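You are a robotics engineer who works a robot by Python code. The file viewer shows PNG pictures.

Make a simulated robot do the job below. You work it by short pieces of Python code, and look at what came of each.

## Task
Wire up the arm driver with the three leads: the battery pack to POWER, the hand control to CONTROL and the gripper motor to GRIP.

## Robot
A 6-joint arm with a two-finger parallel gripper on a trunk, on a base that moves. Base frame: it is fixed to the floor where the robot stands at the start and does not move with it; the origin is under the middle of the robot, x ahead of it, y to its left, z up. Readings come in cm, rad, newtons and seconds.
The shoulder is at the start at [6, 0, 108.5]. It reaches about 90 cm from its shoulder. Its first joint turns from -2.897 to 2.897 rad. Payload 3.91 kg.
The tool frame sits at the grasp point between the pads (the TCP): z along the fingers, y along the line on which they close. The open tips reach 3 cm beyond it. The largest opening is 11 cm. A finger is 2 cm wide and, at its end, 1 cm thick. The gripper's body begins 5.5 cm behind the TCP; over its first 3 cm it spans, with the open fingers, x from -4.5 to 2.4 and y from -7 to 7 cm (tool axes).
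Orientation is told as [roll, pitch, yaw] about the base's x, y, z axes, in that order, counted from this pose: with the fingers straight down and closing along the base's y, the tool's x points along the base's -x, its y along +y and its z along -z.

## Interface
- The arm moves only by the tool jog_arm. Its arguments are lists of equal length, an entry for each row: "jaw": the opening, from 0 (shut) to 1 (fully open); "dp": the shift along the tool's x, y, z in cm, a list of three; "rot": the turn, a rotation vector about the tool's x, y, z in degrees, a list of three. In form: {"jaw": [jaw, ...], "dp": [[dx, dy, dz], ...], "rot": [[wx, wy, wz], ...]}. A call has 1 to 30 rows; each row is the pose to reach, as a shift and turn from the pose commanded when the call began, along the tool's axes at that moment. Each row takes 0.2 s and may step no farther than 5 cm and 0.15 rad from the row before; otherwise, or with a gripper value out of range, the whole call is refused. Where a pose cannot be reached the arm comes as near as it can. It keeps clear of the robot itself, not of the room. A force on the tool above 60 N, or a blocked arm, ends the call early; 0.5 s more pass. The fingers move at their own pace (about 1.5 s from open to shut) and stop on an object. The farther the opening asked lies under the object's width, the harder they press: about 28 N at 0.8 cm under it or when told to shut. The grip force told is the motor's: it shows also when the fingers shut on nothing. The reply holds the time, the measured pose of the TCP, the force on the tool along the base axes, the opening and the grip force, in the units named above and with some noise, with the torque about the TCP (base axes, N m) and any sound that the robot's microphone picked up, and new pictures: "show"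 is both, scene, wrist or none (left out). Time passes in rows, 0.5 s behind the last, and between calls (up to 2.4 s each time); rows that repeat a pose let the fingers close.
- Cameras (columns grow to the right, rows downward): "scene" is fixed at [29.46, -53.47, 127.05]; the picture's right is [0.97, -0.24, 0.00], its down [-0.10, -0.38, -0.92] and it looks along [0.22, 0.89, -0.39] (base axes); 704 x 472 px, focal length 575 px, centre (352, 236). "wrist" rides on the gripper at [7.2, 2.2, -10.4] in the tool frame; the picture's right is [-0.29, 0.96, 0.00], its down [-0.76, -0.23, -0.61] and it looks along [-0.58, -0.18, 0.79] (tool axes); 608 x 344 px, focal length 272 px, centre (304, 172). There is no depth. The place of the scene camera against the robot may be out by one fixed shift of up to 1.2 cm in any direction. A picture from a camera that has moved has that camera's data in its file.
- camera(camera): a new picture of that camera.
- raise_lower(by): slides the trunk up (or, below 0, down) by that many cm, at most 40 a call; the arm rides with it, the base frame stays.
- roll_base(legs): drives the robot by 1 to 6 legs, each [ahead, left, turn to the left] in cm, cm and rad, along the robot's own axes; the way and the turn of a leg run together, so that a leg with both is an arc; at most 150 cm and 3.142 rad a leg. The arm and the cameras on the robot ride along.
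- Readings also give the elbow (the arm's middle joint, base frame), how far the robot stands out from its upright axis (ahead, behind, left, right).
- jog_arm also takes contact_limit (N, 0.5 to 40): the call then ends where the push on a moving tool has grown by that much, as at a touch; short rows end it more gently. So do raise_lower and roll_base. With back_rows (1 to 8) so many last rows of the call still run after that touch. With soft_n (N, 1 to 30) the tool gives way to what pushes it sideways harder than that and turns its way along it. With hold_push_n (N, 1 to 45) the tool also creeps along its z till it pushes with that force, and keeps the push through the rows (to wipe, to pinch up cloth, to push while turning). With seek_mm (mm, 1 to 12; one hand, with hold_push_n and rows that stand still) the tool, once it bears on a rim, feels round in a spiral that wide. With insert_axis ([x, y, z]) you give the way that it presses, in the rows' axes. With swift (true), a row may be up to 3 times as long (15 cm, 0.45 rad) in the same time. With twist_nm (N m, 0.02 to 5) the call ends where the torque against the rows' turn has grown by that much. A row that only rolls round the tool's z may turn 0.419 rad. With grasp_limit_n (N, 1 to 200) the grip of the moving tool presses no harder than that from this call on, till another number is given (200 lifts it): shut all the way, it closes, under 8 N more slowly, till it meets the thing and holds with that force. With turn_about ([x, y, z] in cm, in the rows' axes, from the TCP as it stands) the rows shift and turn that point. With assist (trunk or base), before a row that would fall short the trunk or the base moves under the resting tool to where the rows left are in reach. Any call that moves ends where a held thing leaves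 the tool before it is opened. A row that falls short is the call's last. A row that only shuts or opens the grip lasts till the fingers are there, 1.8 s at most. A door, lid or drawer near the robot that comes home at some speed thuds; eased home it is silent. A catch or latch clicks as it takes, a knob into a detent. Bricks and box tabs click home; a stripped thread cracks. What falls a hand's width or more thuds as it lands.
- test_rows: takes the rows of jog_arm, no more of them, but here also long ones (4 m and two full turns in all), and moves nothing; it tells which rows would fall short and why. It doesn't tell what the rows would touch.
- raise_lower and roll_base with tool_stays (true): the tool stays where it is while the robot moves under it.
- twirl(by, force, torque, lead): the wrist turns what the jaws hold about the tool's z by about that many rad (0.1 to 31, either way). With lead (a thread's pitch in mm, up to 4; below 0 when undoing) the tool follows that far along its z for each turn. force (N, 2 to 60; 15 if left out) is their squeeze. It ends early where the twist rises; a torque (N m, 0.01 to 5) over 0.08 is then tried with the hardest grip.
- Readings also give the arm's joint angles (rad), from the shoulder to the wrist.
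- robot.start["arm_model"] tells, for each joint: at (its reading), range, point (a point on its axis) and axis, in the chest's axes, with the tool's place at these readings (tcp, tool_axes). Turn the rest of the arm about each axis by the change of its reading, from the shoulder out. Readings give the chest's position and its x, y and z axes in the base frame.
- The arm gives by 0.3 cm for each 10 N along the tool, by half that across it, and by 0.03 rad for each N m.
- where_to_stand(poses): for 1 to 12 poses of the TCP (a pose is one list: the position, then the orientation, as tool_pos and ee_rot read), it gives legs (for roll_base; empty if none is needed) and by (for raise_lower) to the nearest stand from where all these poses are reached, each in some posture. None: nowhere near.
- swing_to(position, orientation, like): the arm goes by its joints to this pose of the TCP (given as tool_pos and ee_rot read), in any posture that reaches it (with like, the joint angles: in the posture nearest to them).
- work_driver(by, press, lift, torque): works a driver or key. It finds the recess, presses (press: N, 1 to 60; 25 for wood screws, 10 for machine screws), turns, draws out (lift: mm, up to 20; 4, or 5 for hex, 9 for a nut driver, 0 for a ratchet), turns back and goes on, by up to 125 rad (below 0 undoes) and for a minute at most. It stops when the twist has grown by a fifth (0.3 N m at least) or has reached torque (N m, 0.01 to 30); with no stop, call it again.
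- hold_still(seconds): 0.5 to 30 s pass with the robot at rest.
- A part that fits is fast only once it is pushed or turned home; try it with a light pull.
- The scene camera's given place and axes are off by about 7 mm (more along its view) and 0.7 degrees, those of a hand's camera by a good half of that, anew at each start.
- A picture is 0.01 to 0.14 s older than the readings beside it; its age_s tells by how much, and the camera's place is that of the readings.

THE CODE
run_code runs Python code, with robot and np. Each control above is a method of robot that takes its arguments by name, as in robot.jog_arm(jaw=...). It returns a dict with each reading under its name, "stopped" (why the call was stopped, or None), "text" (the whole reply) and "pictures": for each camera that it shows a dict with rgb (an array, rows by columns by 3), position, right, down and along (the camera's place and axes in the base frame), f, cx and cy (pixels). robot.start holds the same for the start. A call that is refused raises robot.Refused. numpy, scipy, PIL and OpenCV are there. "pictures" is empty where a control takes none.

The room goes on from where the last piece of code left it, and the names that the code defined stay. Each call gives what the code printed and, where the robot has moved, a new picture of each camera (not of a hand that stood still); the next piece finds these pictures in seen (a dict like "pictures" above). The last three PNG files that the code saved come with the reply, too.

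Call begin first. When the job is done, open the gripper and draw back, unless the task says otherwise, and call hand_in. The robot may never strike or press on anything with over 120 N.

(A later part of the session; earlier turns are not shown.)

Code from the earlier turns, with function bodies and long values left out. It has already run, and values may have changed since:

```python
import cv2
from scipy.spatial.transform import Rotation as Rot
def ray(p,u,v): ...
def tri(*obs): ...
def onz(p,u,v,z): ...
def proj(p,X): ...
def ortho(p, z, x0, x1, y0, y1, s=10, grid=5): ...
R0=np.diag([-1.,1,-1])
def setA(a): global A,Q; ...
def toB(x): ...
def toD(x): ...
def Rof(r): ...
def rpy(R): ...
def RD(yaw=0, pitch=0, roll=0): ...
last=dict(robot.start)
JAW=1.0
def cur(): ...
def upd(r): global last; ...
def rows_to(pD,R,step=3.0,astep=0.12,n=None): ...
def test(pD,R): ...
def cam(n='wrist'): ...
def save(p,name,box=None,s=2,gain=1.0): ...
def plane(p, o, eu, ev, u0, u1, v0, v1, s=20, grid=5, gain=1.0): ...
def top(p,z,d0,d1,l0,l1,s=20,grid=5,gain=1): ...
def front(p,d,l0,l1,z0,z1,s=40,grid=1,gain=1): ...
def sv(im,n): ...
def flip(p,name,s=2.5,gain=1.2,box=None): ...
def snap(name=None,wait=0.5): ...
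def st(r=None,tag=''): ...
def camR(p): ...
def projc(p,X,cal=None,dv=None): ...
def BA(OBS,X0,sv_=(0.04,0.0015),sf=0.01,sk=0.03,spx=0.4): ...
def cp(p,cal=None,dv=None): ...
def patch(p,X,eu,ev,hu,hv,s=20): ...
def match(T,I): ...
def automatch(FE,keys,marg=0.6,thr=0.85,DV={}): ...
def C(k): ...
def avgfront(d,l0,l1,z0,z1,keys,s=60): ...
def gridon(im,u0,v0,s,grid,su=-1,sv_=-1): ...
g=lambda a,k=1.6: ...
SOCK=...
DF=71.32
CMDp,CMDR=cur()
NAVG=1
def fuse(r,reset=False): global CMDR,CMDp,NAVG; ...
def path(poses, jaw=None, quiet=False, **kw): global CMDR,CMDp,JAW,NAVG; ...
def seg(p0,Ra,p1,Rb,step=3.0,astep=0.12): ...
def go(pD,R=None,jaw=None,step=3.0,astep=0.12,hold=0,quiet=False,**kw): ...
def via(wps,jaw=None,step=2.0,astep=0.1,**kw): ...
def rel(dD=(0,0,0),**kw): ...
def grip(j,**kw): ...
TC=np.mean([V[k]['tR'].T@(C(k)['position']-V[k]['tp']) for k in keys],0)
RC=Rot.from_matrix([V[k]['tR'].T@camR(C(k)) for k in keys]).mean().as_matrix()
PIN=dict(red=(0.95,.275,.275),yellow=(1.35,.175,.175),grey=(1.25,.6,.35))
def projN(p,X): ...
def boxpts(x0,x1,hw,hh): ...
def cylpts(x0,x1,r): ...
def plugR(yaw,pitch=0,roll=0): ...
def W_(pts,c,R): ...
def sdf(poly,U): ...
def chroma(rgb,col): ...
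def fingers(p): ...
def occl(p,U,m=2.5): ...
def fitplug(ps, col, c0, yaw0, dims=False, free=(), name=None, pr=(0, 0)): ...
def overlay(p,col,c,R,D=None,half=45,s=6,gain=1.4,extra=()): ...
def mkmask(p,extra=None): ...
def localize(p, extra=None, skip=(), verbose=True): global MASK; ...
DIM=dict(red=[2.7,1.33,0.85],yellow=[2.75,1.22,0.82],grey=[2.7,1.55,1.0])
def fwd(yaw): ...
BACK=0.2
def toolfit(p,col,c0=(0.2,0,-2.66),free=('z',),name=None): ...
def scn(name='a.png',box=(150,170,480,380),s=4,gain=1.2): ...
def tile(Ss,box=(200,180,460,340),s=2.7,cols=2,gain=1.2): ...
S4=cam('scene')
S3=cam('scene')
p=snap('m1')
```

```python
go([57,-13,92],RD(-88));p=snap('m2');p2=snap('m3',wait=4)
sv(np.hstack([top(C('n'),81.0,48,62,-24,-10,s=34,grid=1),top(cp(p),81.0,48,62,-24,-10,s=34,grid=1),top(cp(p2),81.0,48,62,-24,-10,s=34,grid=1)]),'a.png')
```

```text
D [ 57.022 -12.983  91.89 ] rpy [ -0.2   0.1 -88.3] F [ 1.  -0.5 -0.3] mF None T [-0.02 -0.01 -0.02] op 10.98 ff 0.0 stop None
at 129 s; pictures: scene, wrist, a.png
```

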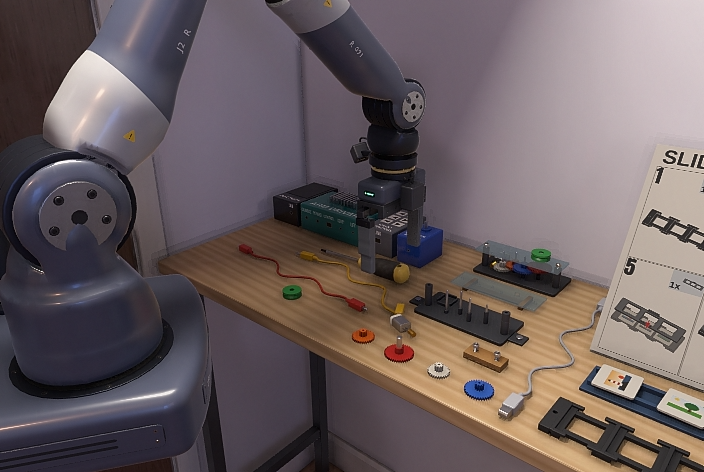

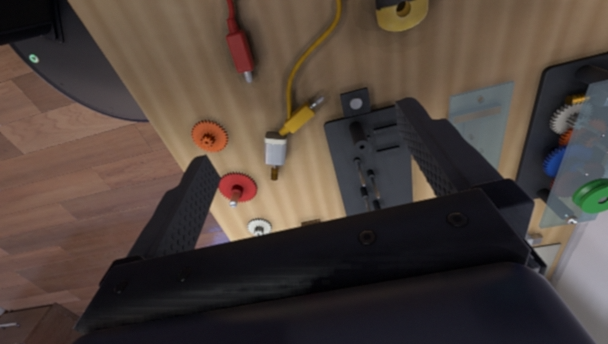

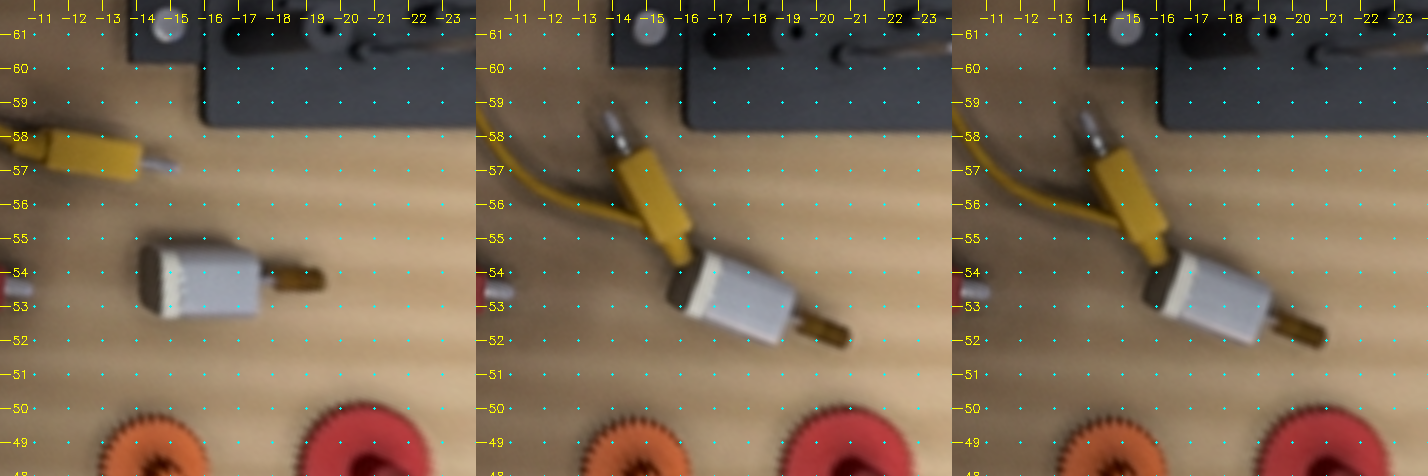

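```python
def aim(col,c,yaw,jaw=0.28,z=85.2,name='a.png',zs=90):
    g_=np.array([c[0],c[1],0])-BACK*fwd(yaw)
    go([g_[0],g_[1],zs],RD(yaw),jaw=jaw,quiet=True)
    go([g_[0],g_[1],z],RD(yaw),step=1.5,quiet=True)
    p=snap();q=dict(cp(p))
    # use the tracked pose for the camera
    q['position']=CMDp+CMDR@TC;q['right'],q['down'],q['along']=(CMDR@RC).T
    c2,yaw2=fitplug([q],col,c[:2],yaw,name=name);st()
    return c2,yaw2
def cmdpic(p):
    q=dict(cp(p));q['position']=CMDp+CMDR@TC;q['right'],q['down'],q['along']=(CMDR@RC).T;return q
def take(col,c,yaw,zg=83.08,lift=2.3,name='b.png'):
    global HOLD
    g_=c-BACK*fwd(yaw)
    go([g_[0],g_[1],85.0],RD(yaw),quiet=True)
    r=go([g_[0],g_[1],83.7],step=0.3,contact_limit=3,quiet=True)
    if r['stopped']: st(r);return
    r=go([g_[0],g_[1],zg],step=0.1,contact_limit=3,hold=2)
    if r['stopped']: return
    p0=cmdpic(snap())
    grip(0.0);pa=cmdpic(snap())
    HOLD=np.array([-BACK,0,toD(CMDp)[2]-c[2]]);print('HOLD',HOLD)
    rel((0,0,lift),step=0.6);pb=cmdpic(snap());st()
    sv(np.hstack([overlay(p0,col,c,plugR(yaw),half=50,s=5),overlay(pa,col,c,plugR(yaw),half=50,s=5),overlay(pb,col,toD(CMDp+CMDR@HOLD),plugR(yaw),half=50,s=5)]),name)
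    return pb
go([57,0,95],RD(0),quiet=True);go([56,16,93],RD(80),quiet=True)
c,yaw=aim('red',(56.1,21.75),85.6)
```

```text
red c [56.083 21.741 80.425] yaw 84.3 pr  dims  res 0.26
 D [56.102 21.596 85.23 ] rpy [-0.2  0.  85.5] F [-0.1 -0.4 -0.4] mF [-0.2  0.3  0.2] T [ 0.04 -0.    0.03] op 3.09 ff 0.0 stop None
at 137 s; pictures: scene, wrist, a.png
```

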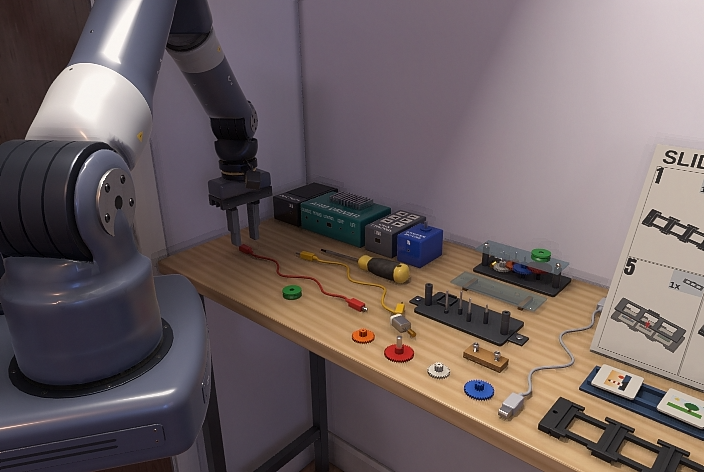

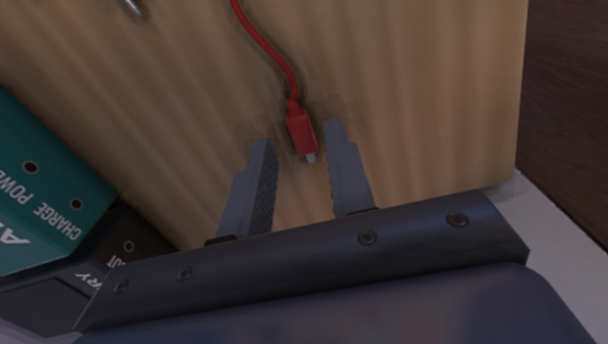

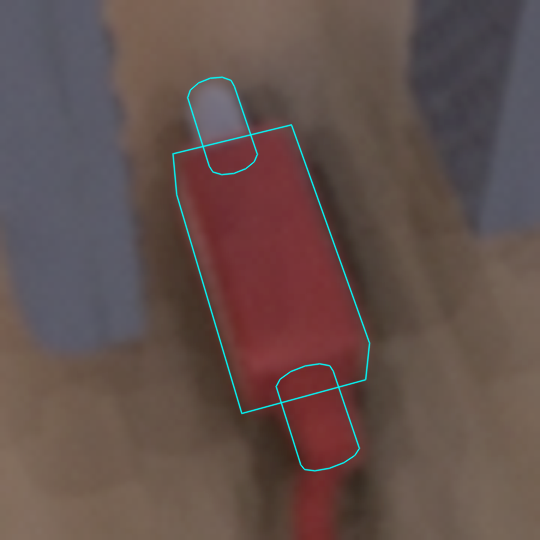

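```python
assert np.linalg.norm(c[:2]-[56.1,21.75])<0.4 and abs(yaw-85.6)<4
pb=take('red',c,yaw)
```

```text
D [56.141 21.582 83.15 ] rpy [-0.1 -0.1 84.4] F [0.1 0.  0. ] mF [-0.2 -0.3 -0.2] T [-0.01 -0.01  0.03] op 3.09 ff 0.1 stop None
 D [56.135 21.574 83.19 ] rpy [-0.1 -0.1 84.4] F [-0.4  0.8 -0.5] mF [ 0.2 -0.2  0.3] T [0.02 0.02 0.  ] op 1.19 ff 28.3 stop None
HOLD [-0.2    0.     2.683]
 D [56.119 21.585 85.37 ] rpy [-0.1 -0.1 84.4] F [ 0.7 -0.6 -0.7] mF None T [ 0.01 -0.01  0.  ] op 1.19 ff 27.8 stop None
 D [56.061 21.625 85.27 ] rpy [-0.1 -0.1 84.4] F [-0.6 -0.4  0.6] mF [ 0.2  0.3 -0.2] T [-0.01 -0.04 -0.06] op 1.19 ff 28.1 stop None
at 145 s; pictures: scene, wrist, b.png
```

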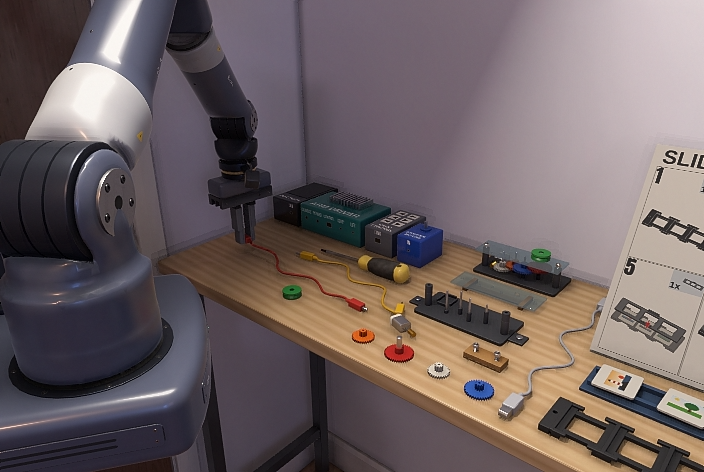

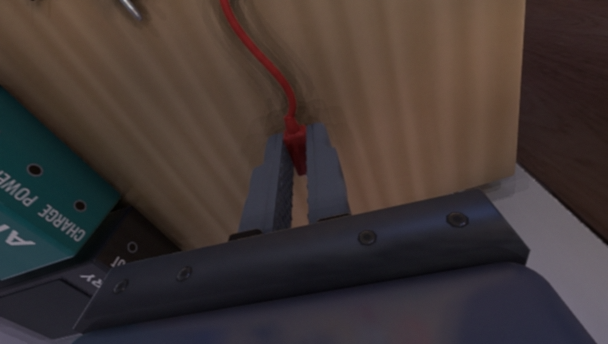

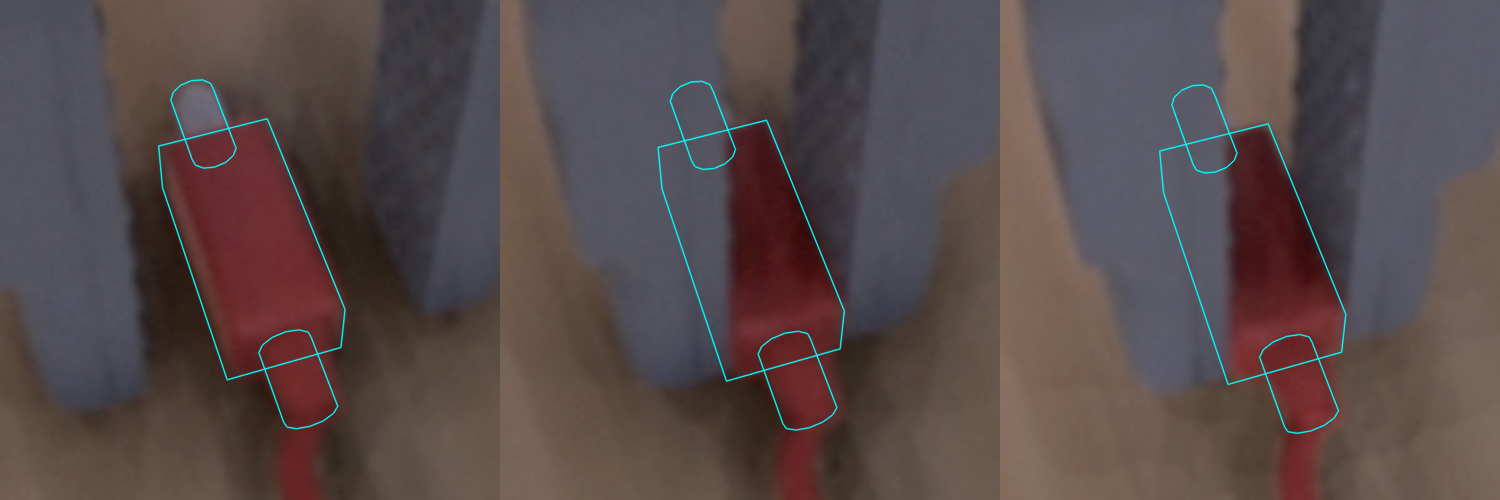

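```python
ZS=82.72
zt=ZS+HOLD[2]
via([([60,23.5,zt+.5],RD(62)),([64,24.6,zt+.5],RD(28)),([66.8,24.64,zt],RD(0))],step=0.7,astep=0.08)
def look(col,sock,name='a.png'):
    p=snap();ex=cv2.dilate((chroma(p['rgb'],'red')>0.25).astype('u1')|(chroma(p['rgb'],'yellow')>0.28).astype('u1'),np.ones((5,5),'u1'))
    q,_=localize(p,extra=ex,skip=SKIP)
    if 'pt' not in q: q=cmdpic(p);q['pt']=CMDp;q['Rt']=CMDR
    pc=toD(q['pt']+q['Rt']@HOLD);Rp=Q.T@q['Rt']@R0
    tip=pc+Rp@[DIM[col][0]/2+PIN[col][0],0,0];l,z=SOCK[sock]
    print('tip',tip,'socket',DF,l,z,'plug rpy',Rot.from_matrix(Rp).as_euler('xyz',degrees=True).round(2),'cmd',toD(CMDp))
    ring=projN(q,np.array([toB([DF,l+.3*np.cos(a),z+.3*np.sin(a)]) for a in np.arange(12)*np.pi/6]))
    sv(overlay(q,col,pc,Rp,half=90,s=5,extra=[ring],gain=1.6),name)
    return q,tip
SKIP=set()
q,tip=look('red','OUT');S=scn('b.png')
```

```text
D [66.78  24.706 85.31 ] rpy [-0.   0.3  0.1] F [-0.1 -0.4  0.1] mF None T [-0.02  0.02  0.01] op 1.19 ff 27.5 stop None
loc n 3 rms 0.05 cam shift [ 0.05   0.029 -0.024] tip-cmd [ 0.044  0.024 -0.054] rot-cmd [-0.1   0.17  0.17]
tip [69.332 24.695 82.624] socket 71.32 24.64 82.74 plug rpy [-0.1   0.26  0.21] cmd [66.793 24.662 85.372]
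at 150 s; pictures: scene, wrist, a.png, b.png
```

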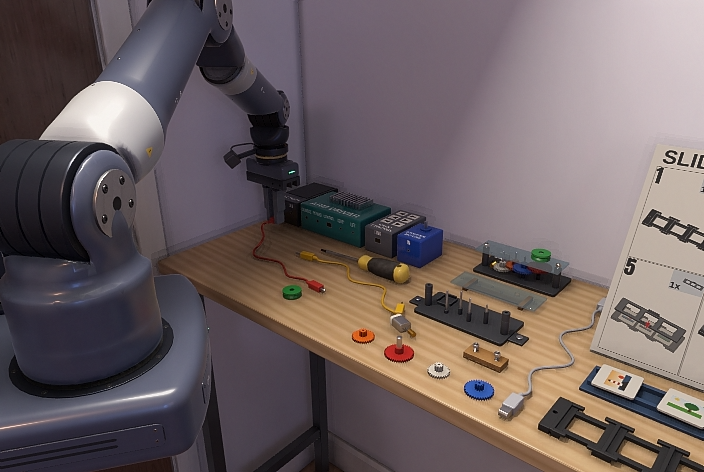

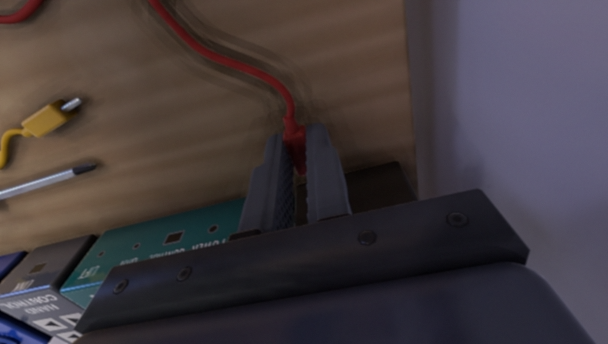

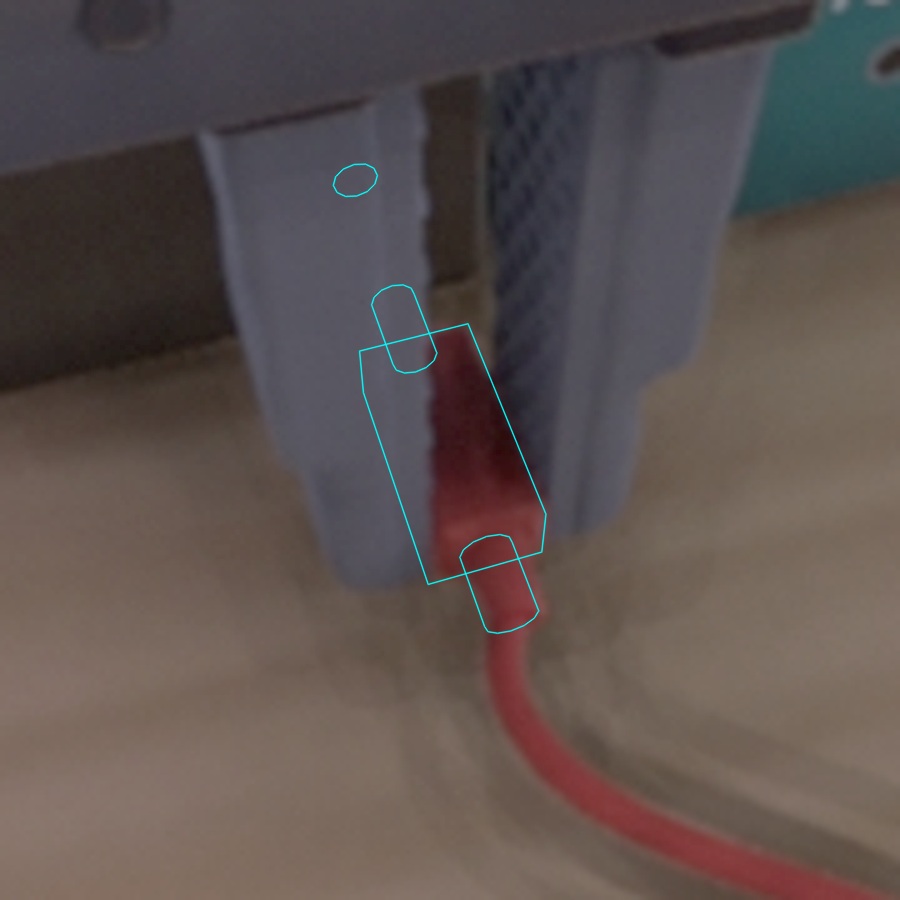

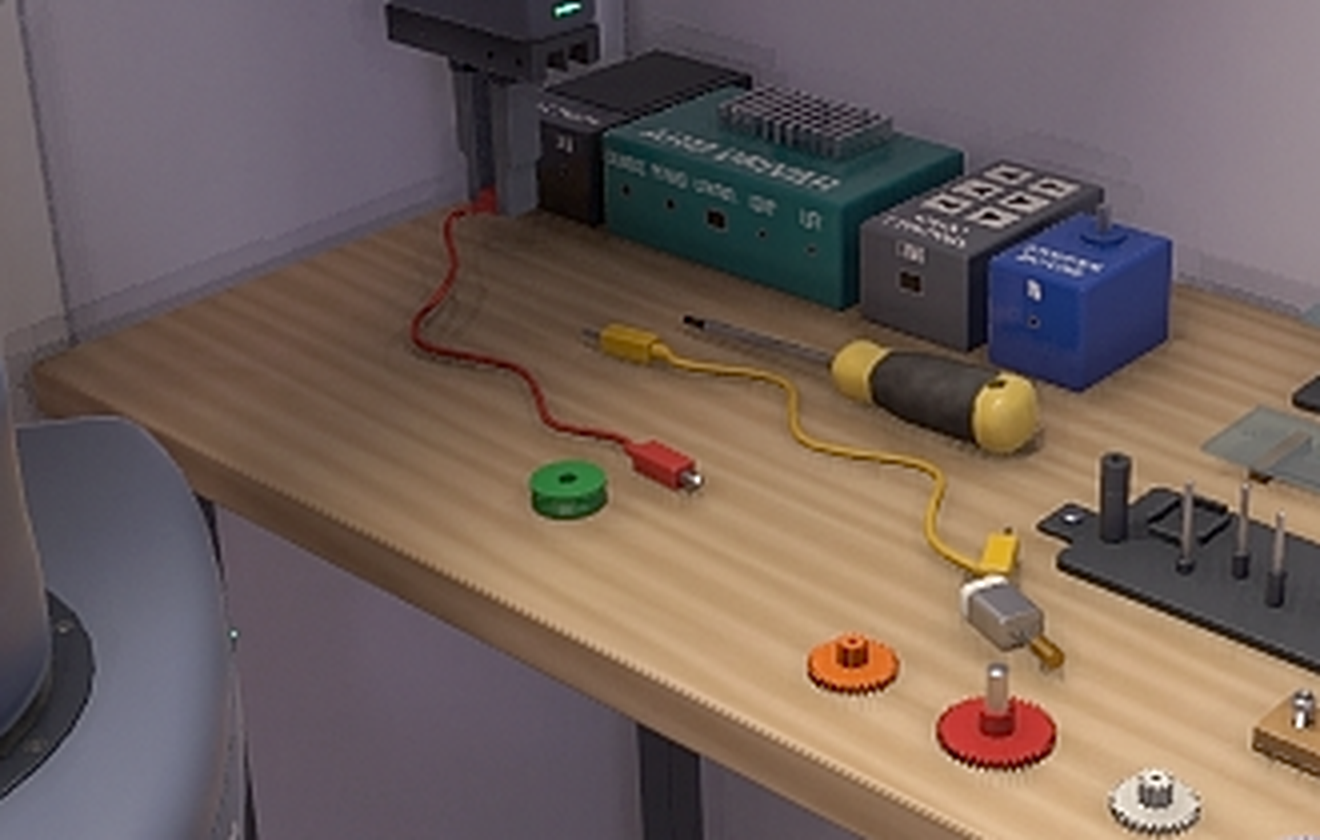

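```python
def align(q,tip,sock,gap=0.4,yoff=-0.04):
    l,z=SOCK[sock]
    # true pose wanted: level and square, tip 'gap' before the face
    dR=RD(0)@q['Rt'].T
    tipT=q['Rt'].T@(toB(tip)-q['pt'])+[0,yoff,0]
    want=toB([DF-gap,l,z])-RD(0)@tipT
    return go(toD(CMDp+want-q['pt']),dR@CMDR,step=0.5,hold=2)
def feed(dist,lim,step=0.05,**kw):
    global CMDp,CMDR,NAVG
    p0=toD(CMDp);R=CMDR.copy()
    n=int(np.ceil(abs(dist)/step));ps=[(p0+[dist*(i+1)/n,0,0],R) for i in range(n)]
    r=path(ps,contact_limit=lim,quiet=True,**kw)
    # keep the line: only the depth is taken from the reading
    if r['stopped']: CMDp=toB([toD(r['tool_pos'])[0],p0[1],p0[2]])
    else: CMDp=toB(ps[-1][0])
    CMDR=R;NAVG=4
    st(r);r2=upd(robot.hold_still(seconds=0.6));st(r2,'  hold')
    return r
align(q,tip,'OUT')
d0=toD(CMDp)[0];print('face at',d0+0.4,'home at',d0+0.4+PIN['red'][0])
r=feed(1.3,4)
```

```text
D [68.266 24.644 85.43 ] rpy [ 0.2 -0.1 -0.3] F [-0.3  0.4  0. ] mF [ 0.3 -0.2 -0.4] T [-0.02 -0.03 -0.03] op 1.19 ff 27.9 stop None
face at 68.74345838422353 home at 69.69345838422353
 D [68.697 24.687 85.46 ] rpy [ 0.3 -0.1 -0.3] F [-0.7  1.3 -0.2] mF None T [0.01 0.01 0.04] op 1.19 ff 28.1 stop stopped in row 7: the force on the tool changed by as much as was asked; the commanded pose now lies on the row's line, as far along as the tool got
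    ["stopped in row 7: the force on the tool changed by as much as was asked; the commanded pose now lies on the row's line, as far along as the tool got"]
  hold D [68.697 24.687 85.46 ] rpy [ 0.3 -0.1 -0.2] F [0.1 0.7 0.4] mF [-0.3  1.   0.2] T [ 0.05 -0.01  0.02] op 1.19 ff 28.1 stop None
at 154 s; pictures: scene, wrist
```

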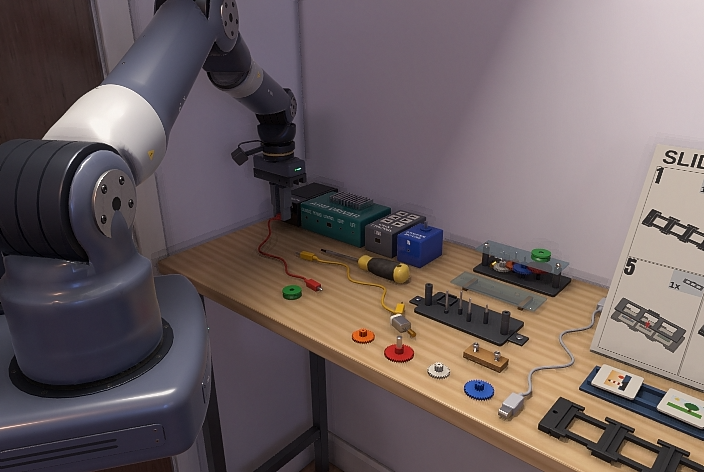

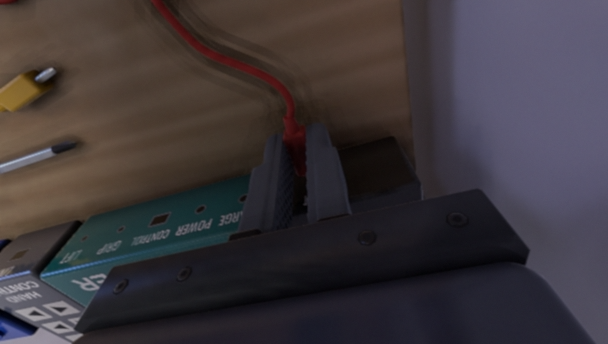

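```python
def raw(pD,R=None,hold=3,**kw):
    # move without fusing the readings into the tracked pose
    global CMDp,CMDR
    R=CMDR if R is None else R
    dp=(CMDR.T@(toB(pD)-CMDp)).tolist();rot=np.degrees(Rot.from_matrix(CMDR.T@R).as_rotvec()).tolist()
    r=upd(robot.jog_arm(jaw=[JAW]*(1+hold),dp=[dp]*(1+hold),rot=[rot]*(1+hold),**kw))
    CMDp,CMDR=toB(pD),R
    return r
def MF(r): return toD(r.get('mean force',r['ft_force']))
def extra(r): return [l for l in r['text'].split('\n') if not any(l.startswith(k) for k in ['time','tool_pos','ee_rot','ft_force','torque','opening','finger_force','joint angles','elbow','trunk travel','robot x','stands out','chest','joints allow','mean force'])]
def creep(n,step=0.06,fmax=8,k=0.012,dmax=99):
    F=np.zeros(3)
    for i in range(n):
        lat=np.where(np.abs(F[1:])>0.5,F[1:],0)*k
        p=toD(CMDp)+[step,*np.clip(lat,-.05,.05)]
        r=raw(p);F=MF(r)
        print('cmd',p,'meas',toD(r['tool_pos']).round(2),'F',F.round(1),'T',toD(r['torque']).round(2),r['opening'],extra(r) or '')
        if F[0]<-fmax or r['stopped'] or p[0]>dmax: break
    return r
r=creep(8)
```

```text
cmd [68.757 24.65  85.465] meas [68.72 24.68 85.45] F [-1.7  1.8  1.4] T [0.05 0.02 0.05] 1.19 
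cmd [68.817 24.672 85.482] meas [68.74 24.68 85.46] F [-1.5  2.4 -0.2] T [0.11 0.03 0.06] 1.19 
cmd [68.877 24.701 85.482] meas [68.85 24.61 85.51] F [-2.   1.8 -0. ] T [0.05 0.07 0.07] 1.19 
cmd [68.937 24.722 85.482] meas [68.89 24.63 85.5 ] F [-2.1  0.3  0.7] T [-0.01 -0.01 -0.01] 1.19 
cmd [68.997 24.722 85.49 ] meas [68.76 24.72 85.44] F [-3.4  0.2  0.3] T [0.01 0.04 0.02] 1.19 
cmd [69.057 24.722 85.49 ] meas [68.76 24.72 85.44] F [-3.   0.6  0.2] T [0.03 0.08 0.01] 1.19 
cmd [69.117 24.729 85.49 ] meas [68.78 24.72 85.45] F [-3.7  0.8  0.3] T [0.08 0.09 0.04] 1.19 
cmd [69.177 24.738 85.49 ] meas [69.01 24.63 85.61] F [-4.8 -0.2  0.4] T [0.02 0.11 0.01] 1.19
at 161 s; pictures: scene, wrist
```

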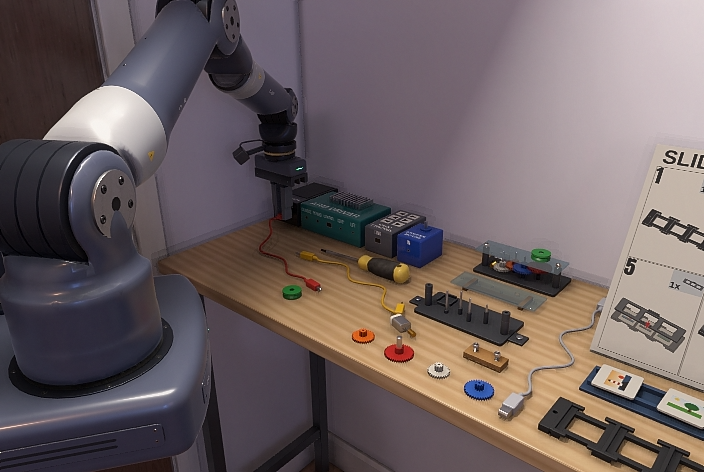

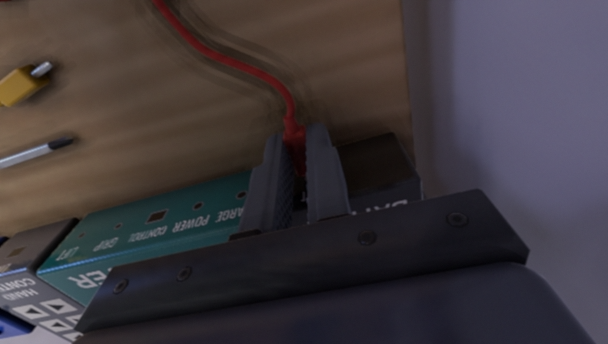

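```python
q,tip=look('red','OUT');st()
sv(np.vstack([top(C('b'),80,68,74,18,33,s=60,grid=1,gain=2),top(q,80,68,74,18,33,s=60,grid=1,gain=2)]),'b.png')
```

```text
loc n 5 rms 0.05 cam shift [0.075 0.002 0.05 ] tip-cmd [-0.109 -0.051  0.029] rot-cmd [ 0.05  0.43 -0.04]
tip [71.574 24.683 82.824] socket 71.32 24.64 82.74 plug rpy [ 0.18  0.28 -0.24] cmd [69.177 24.738 85.49 ]
 D [69.01 24.63 85.61] rpy [ 0.1  0.2 -0.3] F [-4.  -1.2  0.9] mF [-4.6 -0.8  0.5] T [-0.01  0.08 -0.01] op 1.19 ff 27.8 stop None
at 161 s; pictures: scene, wrist, a.png, b.png
```

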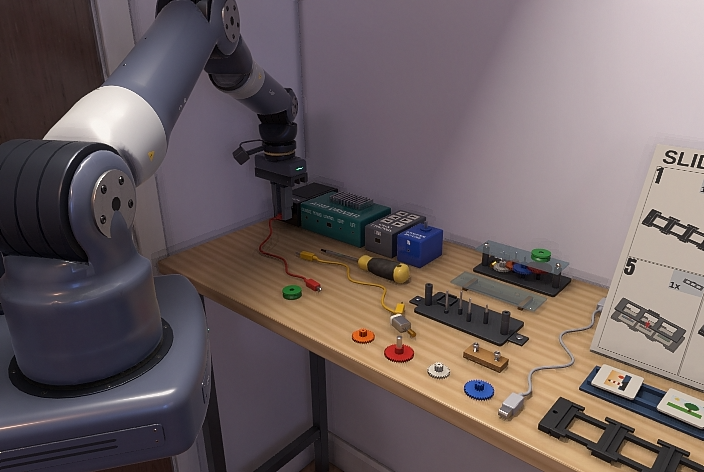

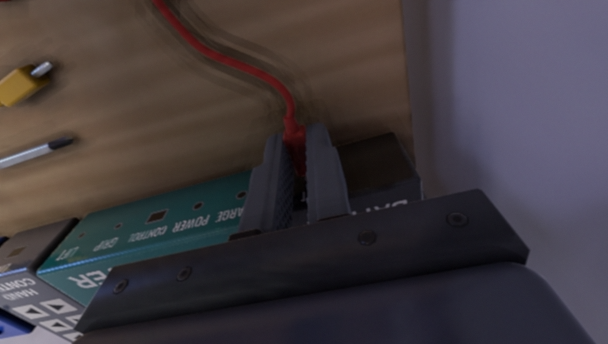

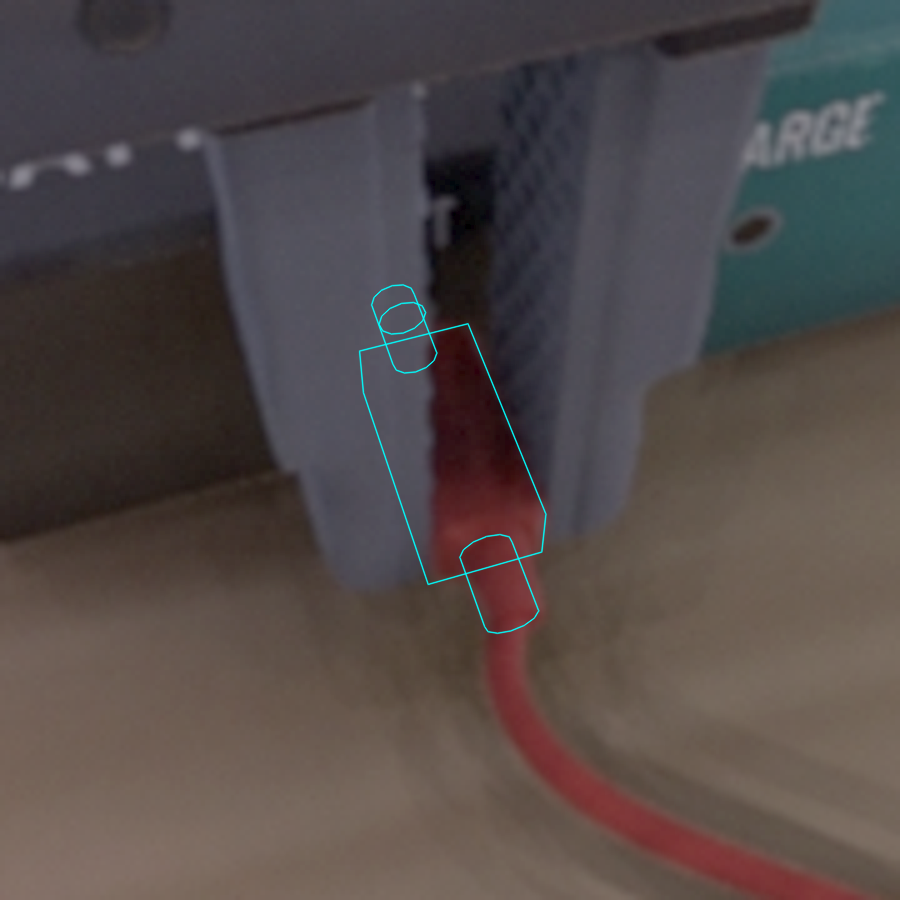

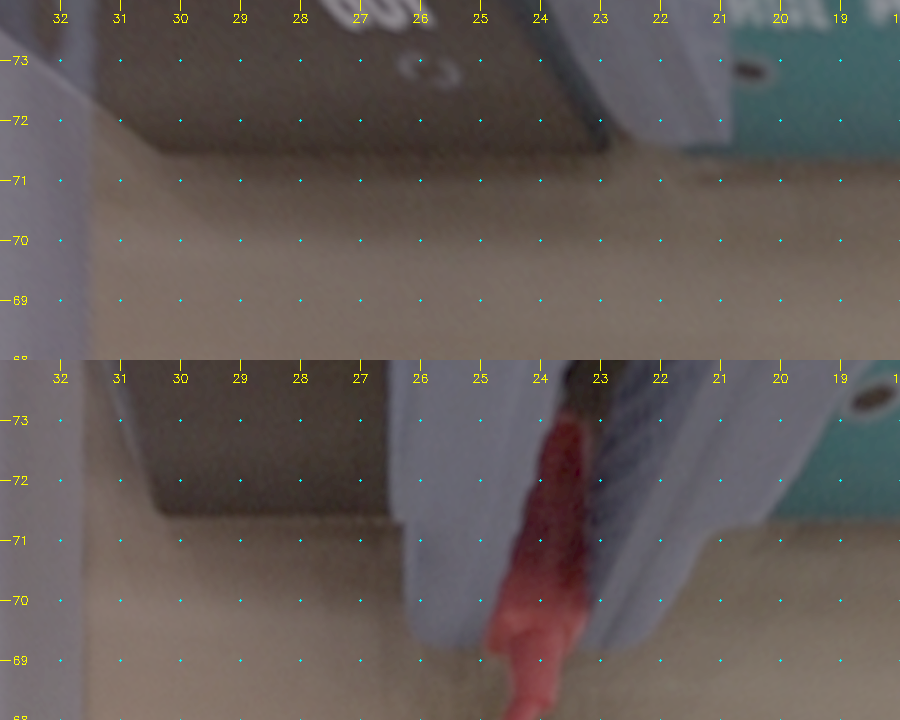

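```python
r=creep(14,step=0.07,fmax=14,k=0.015)
```

```text
cmd [69.247 24.738 85.49 ] meas [69.01 24.63 85.61] F [-4.9 -0.8  0.5] T [-0.    0.1  -0.02] 1.19 
cmd [69.317 24.726 85.49 ] meas [69.07 24.64 85.61] F [-6.1 -0.9  0.3] T [-0.02  0.16 -0.01] 1.19 
cmd [69.387 24.712 85.49 ] meas [69.06 24.65 85.58] F [-6.5  0.2  0.6] T [0.02 0.18 0.08] 1.19 
cmd [69.457 24.712 85.499] meas [69.1  24.65 85.57] F [-7.8  0.3  0.7] T [0.04 0.16 0.03] 1.19 
cmd [69.527 24.712 85.51 ] meas [69.18 24.63 85.51] F [-8.8 -0.6  1.1] T [ 0.    0.14 -0.03] 1.19 
cmd [69.597 24.703 85.526] meas [69.18 24.63 85.51] F [-9.1 -0.7  1.6] T [-0.04  0.23  0.02] 1.19 
cmd [69.667 24.693 85.549] meas [69.21 24.61 85.52] F [-9.8  0.3  1.3] T [0.06 0.19 0.01] 1.19 
cmd [69.737 24.693 85.569] meas [69.23 24.61 85.52] F [-10.6   0.6   1.7] T [0.01 0.23 0.  ] 1.19 
cmd [69.807 24.703 85.595] meas [69.46 24.66 85.54] F [-8.3  1.3 -0. ] T [0.01 0.21 0.04] 1.19 
cmd [69.877 24.723 85.595] meas [69.51 24.67 85.54] F [-8.2 -0.1 -0.4] T [0.01 0.22 0.01] 1.19 ['heard: snap']
cmd [69.947 24.723 85.595] meas [69.6  24.76 85.46] F [-7.9  0.9 -1. ] T [ 0.03  0.21 -0.02] 1.19 
cmd [70.017 24.736 85.58 ] meas [69.6  24.76 85.46] F [-9.4 -0.5 -0.1] T [-0.    0.24  0.04] 1.19 
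cmd [70.087 24.736 85.58 ] meas [69.6  24.76 85.46] F [-9.3 -0.7 -0.6] T [-0.02  0.21  0.  ] 1.19 
cmd [70.157 24.726 85.57 ] meas [69.61 24.76 85.46] F [-12.3  -1.1   0.2] T [0.   0.27 0.01] 1.19
at 174 s; pictures: scene, wrist
```

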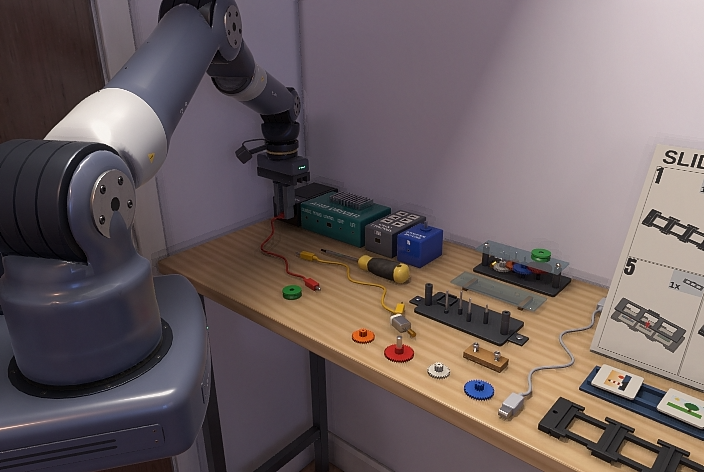

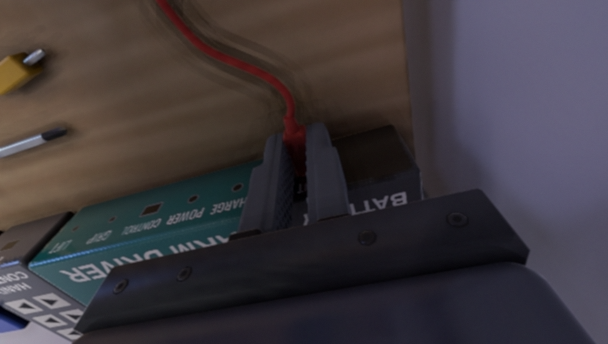

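```python
r=creep(3,step=0.06,fmax=16,k=0.015)
q,tip=look('red','OUT')
def unload(pull=2.5,step=0.08,n=20):
    F=MF(last)
    for i in range(n):
        lat=np.where(np.abs(F[1:])>0.6,F[1:],0)*0.015
        p=toD(CMDp)+[-step,*np.clip(lat,-.05,.05)]
        r=raw(p);F=MF(r)
        print('cmd',p,'meas',toD(r['tool_pos']).round(2),'F',F.round(1),extra(r) or '')
        if F[0]>pull: break
unload()
```

```text
cmd [70.217 24.726 85.57 ] meas [69.61 24.76 85.46] F [-14.5   0.5   2.5] T [0.01 0.25 0.01] 1.19 
cmd [70.277 24.733 85.608] meas [69.62 24.77 85.47] F [-15.8  -0.7   0.2] T [-0.01  0.34  0.01] 1.19 
cmd [70.337 24.723 85.608] meas [69.62 24.77 85.47] F [-15.9  -0.8   0.7] T [-0.    0.32  0.03] 1.19 
loc n 5 rms 0.07 cam shift [ 0.118 -0.036 -0.053] tip-cmd [-0.633 -0.033 -0.076] rot-cmd [-0.28  0.89  0.02]
tip [72.208 24.687 82.817] socket 71.32 24.64 82.74 plug rpy [-0.15  0.73 -0.18] cmd [70.337 24.723 85.608]
cmd [70.257 24.713 85.624] meas [69.62 24.77 85.47] F [-15.9  -0.8   1. ] 
cmd [70.177 24.701 85.638] meas [69.61 24.76 85.46] F [-13.   -0.7  -0. ] 
cmd [70.097 24.691 85.638] meas [69.6  24.76 85.46] F [-10.8   1.   -0.3] 
cmd [70.017 24.707 85.638] meas [69.6  24.76 85.45] F [-7.5  1.2 -1. ] 
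cmd [69.937 24.725 85.623] meas [69.6  24.76 85.45] F [-7.5  0.9 -1.5] 
cmd [69.857 24.739 85.6  ] meas [69.6  24.76 85.45] F [-5.9 -0.1 -0.5] 
cmd [69.777 24.739 85.6  ] meas [69.59 24.75 85.44] F [-3.   0.1 -1.5] 
cmd [69.697 24.739 85.578] meas [69.58 24.75 85.44] F [-0.9  0.4 -1. ] 
cmd [69.617 24.739 85.562] meas [69.58 24.75 85.44] F [-0.5  0.6 -0.7] 
cmd [69.537 24.739 85.551] meas [69.57 24.76 85.43] F [ 2.5  0.5 -1.3] 
cmd [69.457 24.739 85.532] meas [69.56 24.76 85.43] F [ 4.1 -0.8 -1.1]
at 187 s; pictures: scene, wrist, a.png
```

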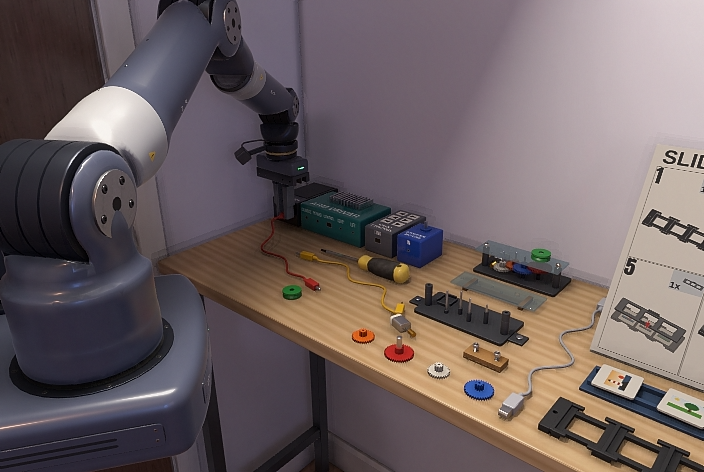

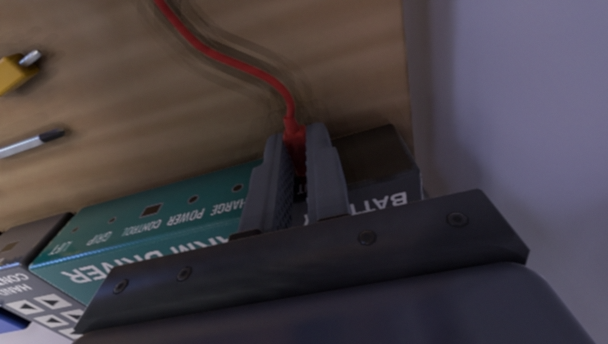

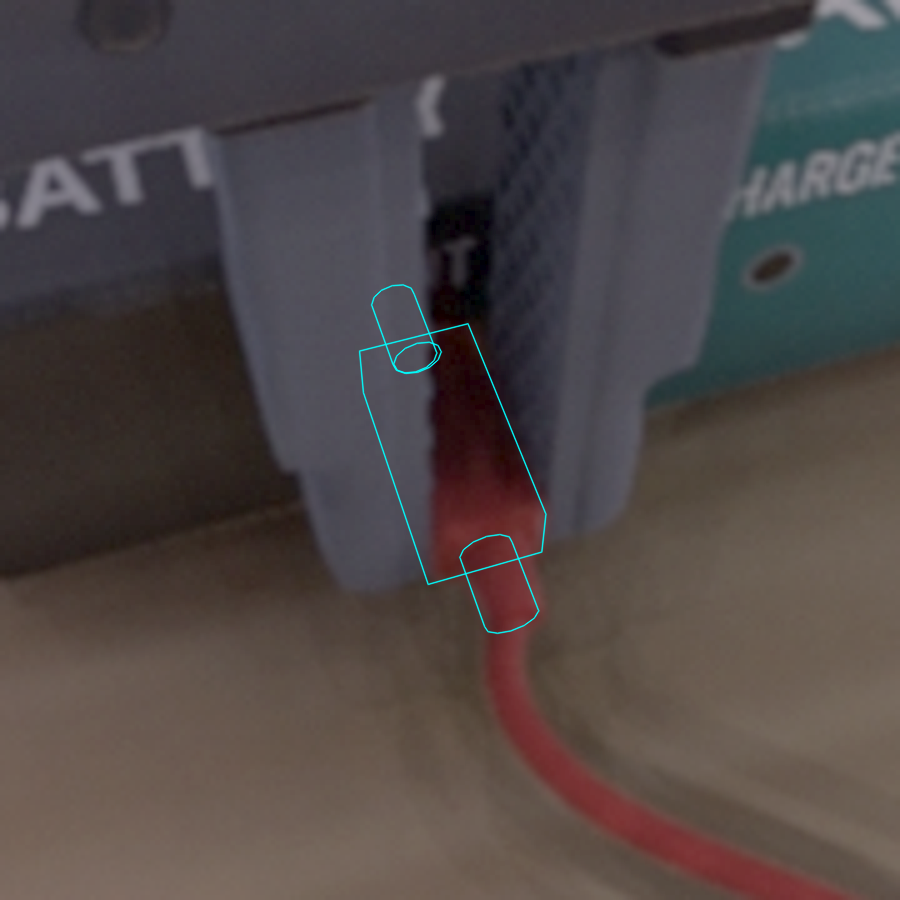

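```python
def release(open_=0.19,re=0.4,back=0.2,up=6):
    global CMDp,CMDR,NAVG
    r=raw(toD(CMDp)+[re,0,0]);print('reseat',MF(r).round(1),toD(r['tool_pos']))
    r=raw(toD(CMDp)+[-back,0,0]);print('relax',MF(r).round(1),toD(r['tool_pos']))
    grip(open_);st(upd(robot.hold_still(seconds=0.5)))
    rel((-0.15,0,2),step=0.4,contact_limit=4,quiet=True)
    if last['stopped']: st();return
    rel((-0.3,0,up-2),step=1)
release()
go([64,20,92],RD(0,-10),jaw=1.0);p=snap();q,_=localize(p,skip={'OUT'})
go([57,3,93],RD(-30,0));p2=snap();q2=cp(p2)
flip(p,'a.png',s=2.2,gain=1.5)
sv(top(q2,80.42,44,76,-18,30,s=26,grid=2,gain=1.3),'b.png')
```

```text
reseat [-2.9 -0.1  0.7] [69.583 24.758 85.44 ]
relax [-0.7  0.6 -0.5] [69.577 24.75  85.44 ]
 D [69.55  24.781 85.46 ] rpy [ 0.1 -0.2 -0.2] F [-0.2 -0.1  0.6] mF [-0.4  0.1  0. ] T [-0.03 -0.01  0.01] op 2.1 ff 0.1 stop None
 D [69.588 24.73  85.56 ] rpy [ 0.1 -0.2 -0.2] F [ 0.5  0.2 -0.4] mF [ 0.   0.3 -0.1] T [-0.02 -0.01  0.01] op 2.1 ff 0.0 stop None
 D [68.949 24.684 91.51 ] rpy [ 0.1 -0.2 -0.2] F [1.  0.5 0.4] mF None T [-0.01 -0.   -0.04] op 2.1 ff 0.1 stop None
 D [63.955 20.011 92.05 ] rpy [  0.3 -10.3  -0.2] F [0.6 0.9 0.2] mF None T [ 0.04 -0.01  0.02] op 10.15 ff 1.0 stop None
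loc n 13 rms 0.06 cam shift [ 0.012 -0.016 -0.004] tip-cmd [0.02  0.021 0.008] rot-cmd [ 0.07 -0.07 -0.2 ]
 D [56.995  3.135 92.96 ] rpy [ -0.2  -0.2 -29.9] F [-1.1  0.3 -0.2] mF None T [-0.06 -0.   -0.02] op 10.99 ff 0.1 stop None
at 197 s; pictures: scene, wrist, a.png, b.png
```

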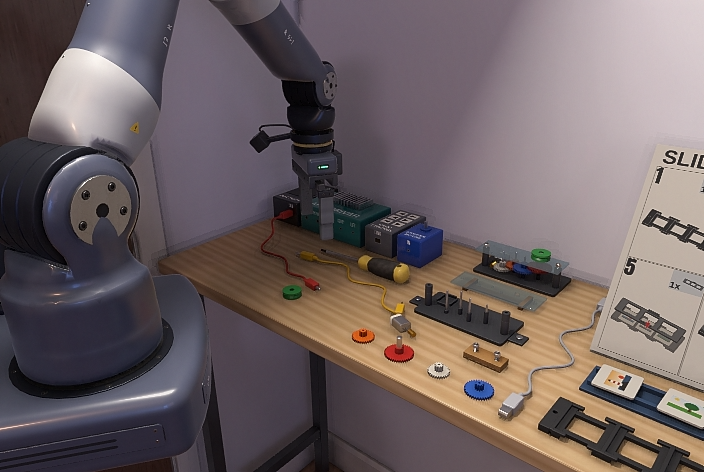

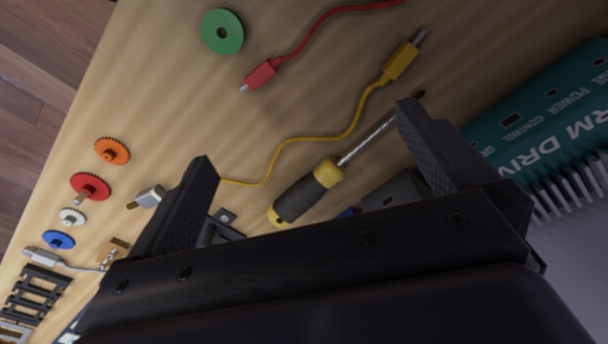

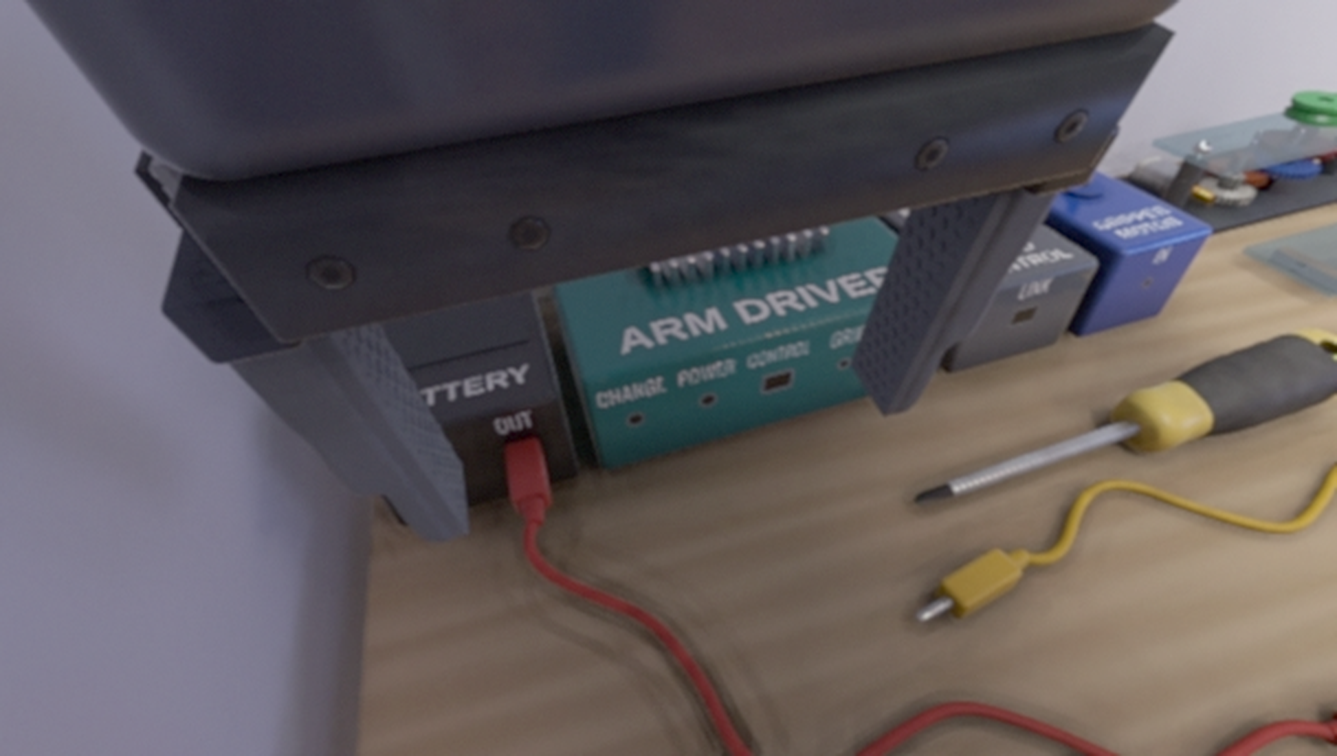

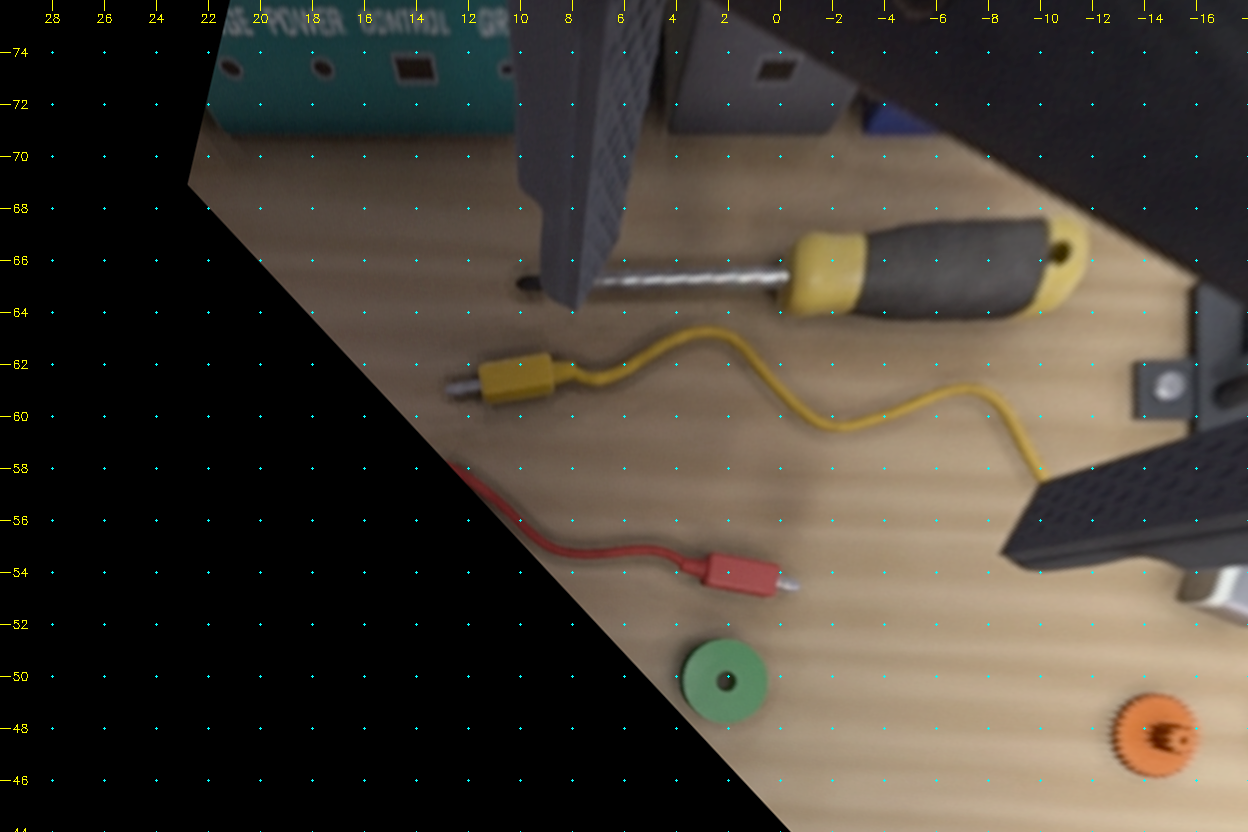

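```python
SKIP|={'OUT','OUT_t'}
c,yaw=fitplug([q2],'red',(53.9,1.5),-100)
c,yaw=aim('red',c,yaw,jaw=0.2,z=85.6)
```

```text
red c [53.89   1.578 80.425] yaw -100.0 pr  dims  res 0.24
red c [53.951  1.579 80.425] yaw -100.0 pr  dims  res 0.31
 D [53.858  1.784 85.68 ] rpy [  0.    0.2 -99.9] F [-0.4  0.   0.3] mF [ 0.1 -0.1  0.1] T [-0.02 -0.01  0.02] op 2.19 ff 0.2 stop None
at 201 s; pictures: scene, wrist, a.png
```

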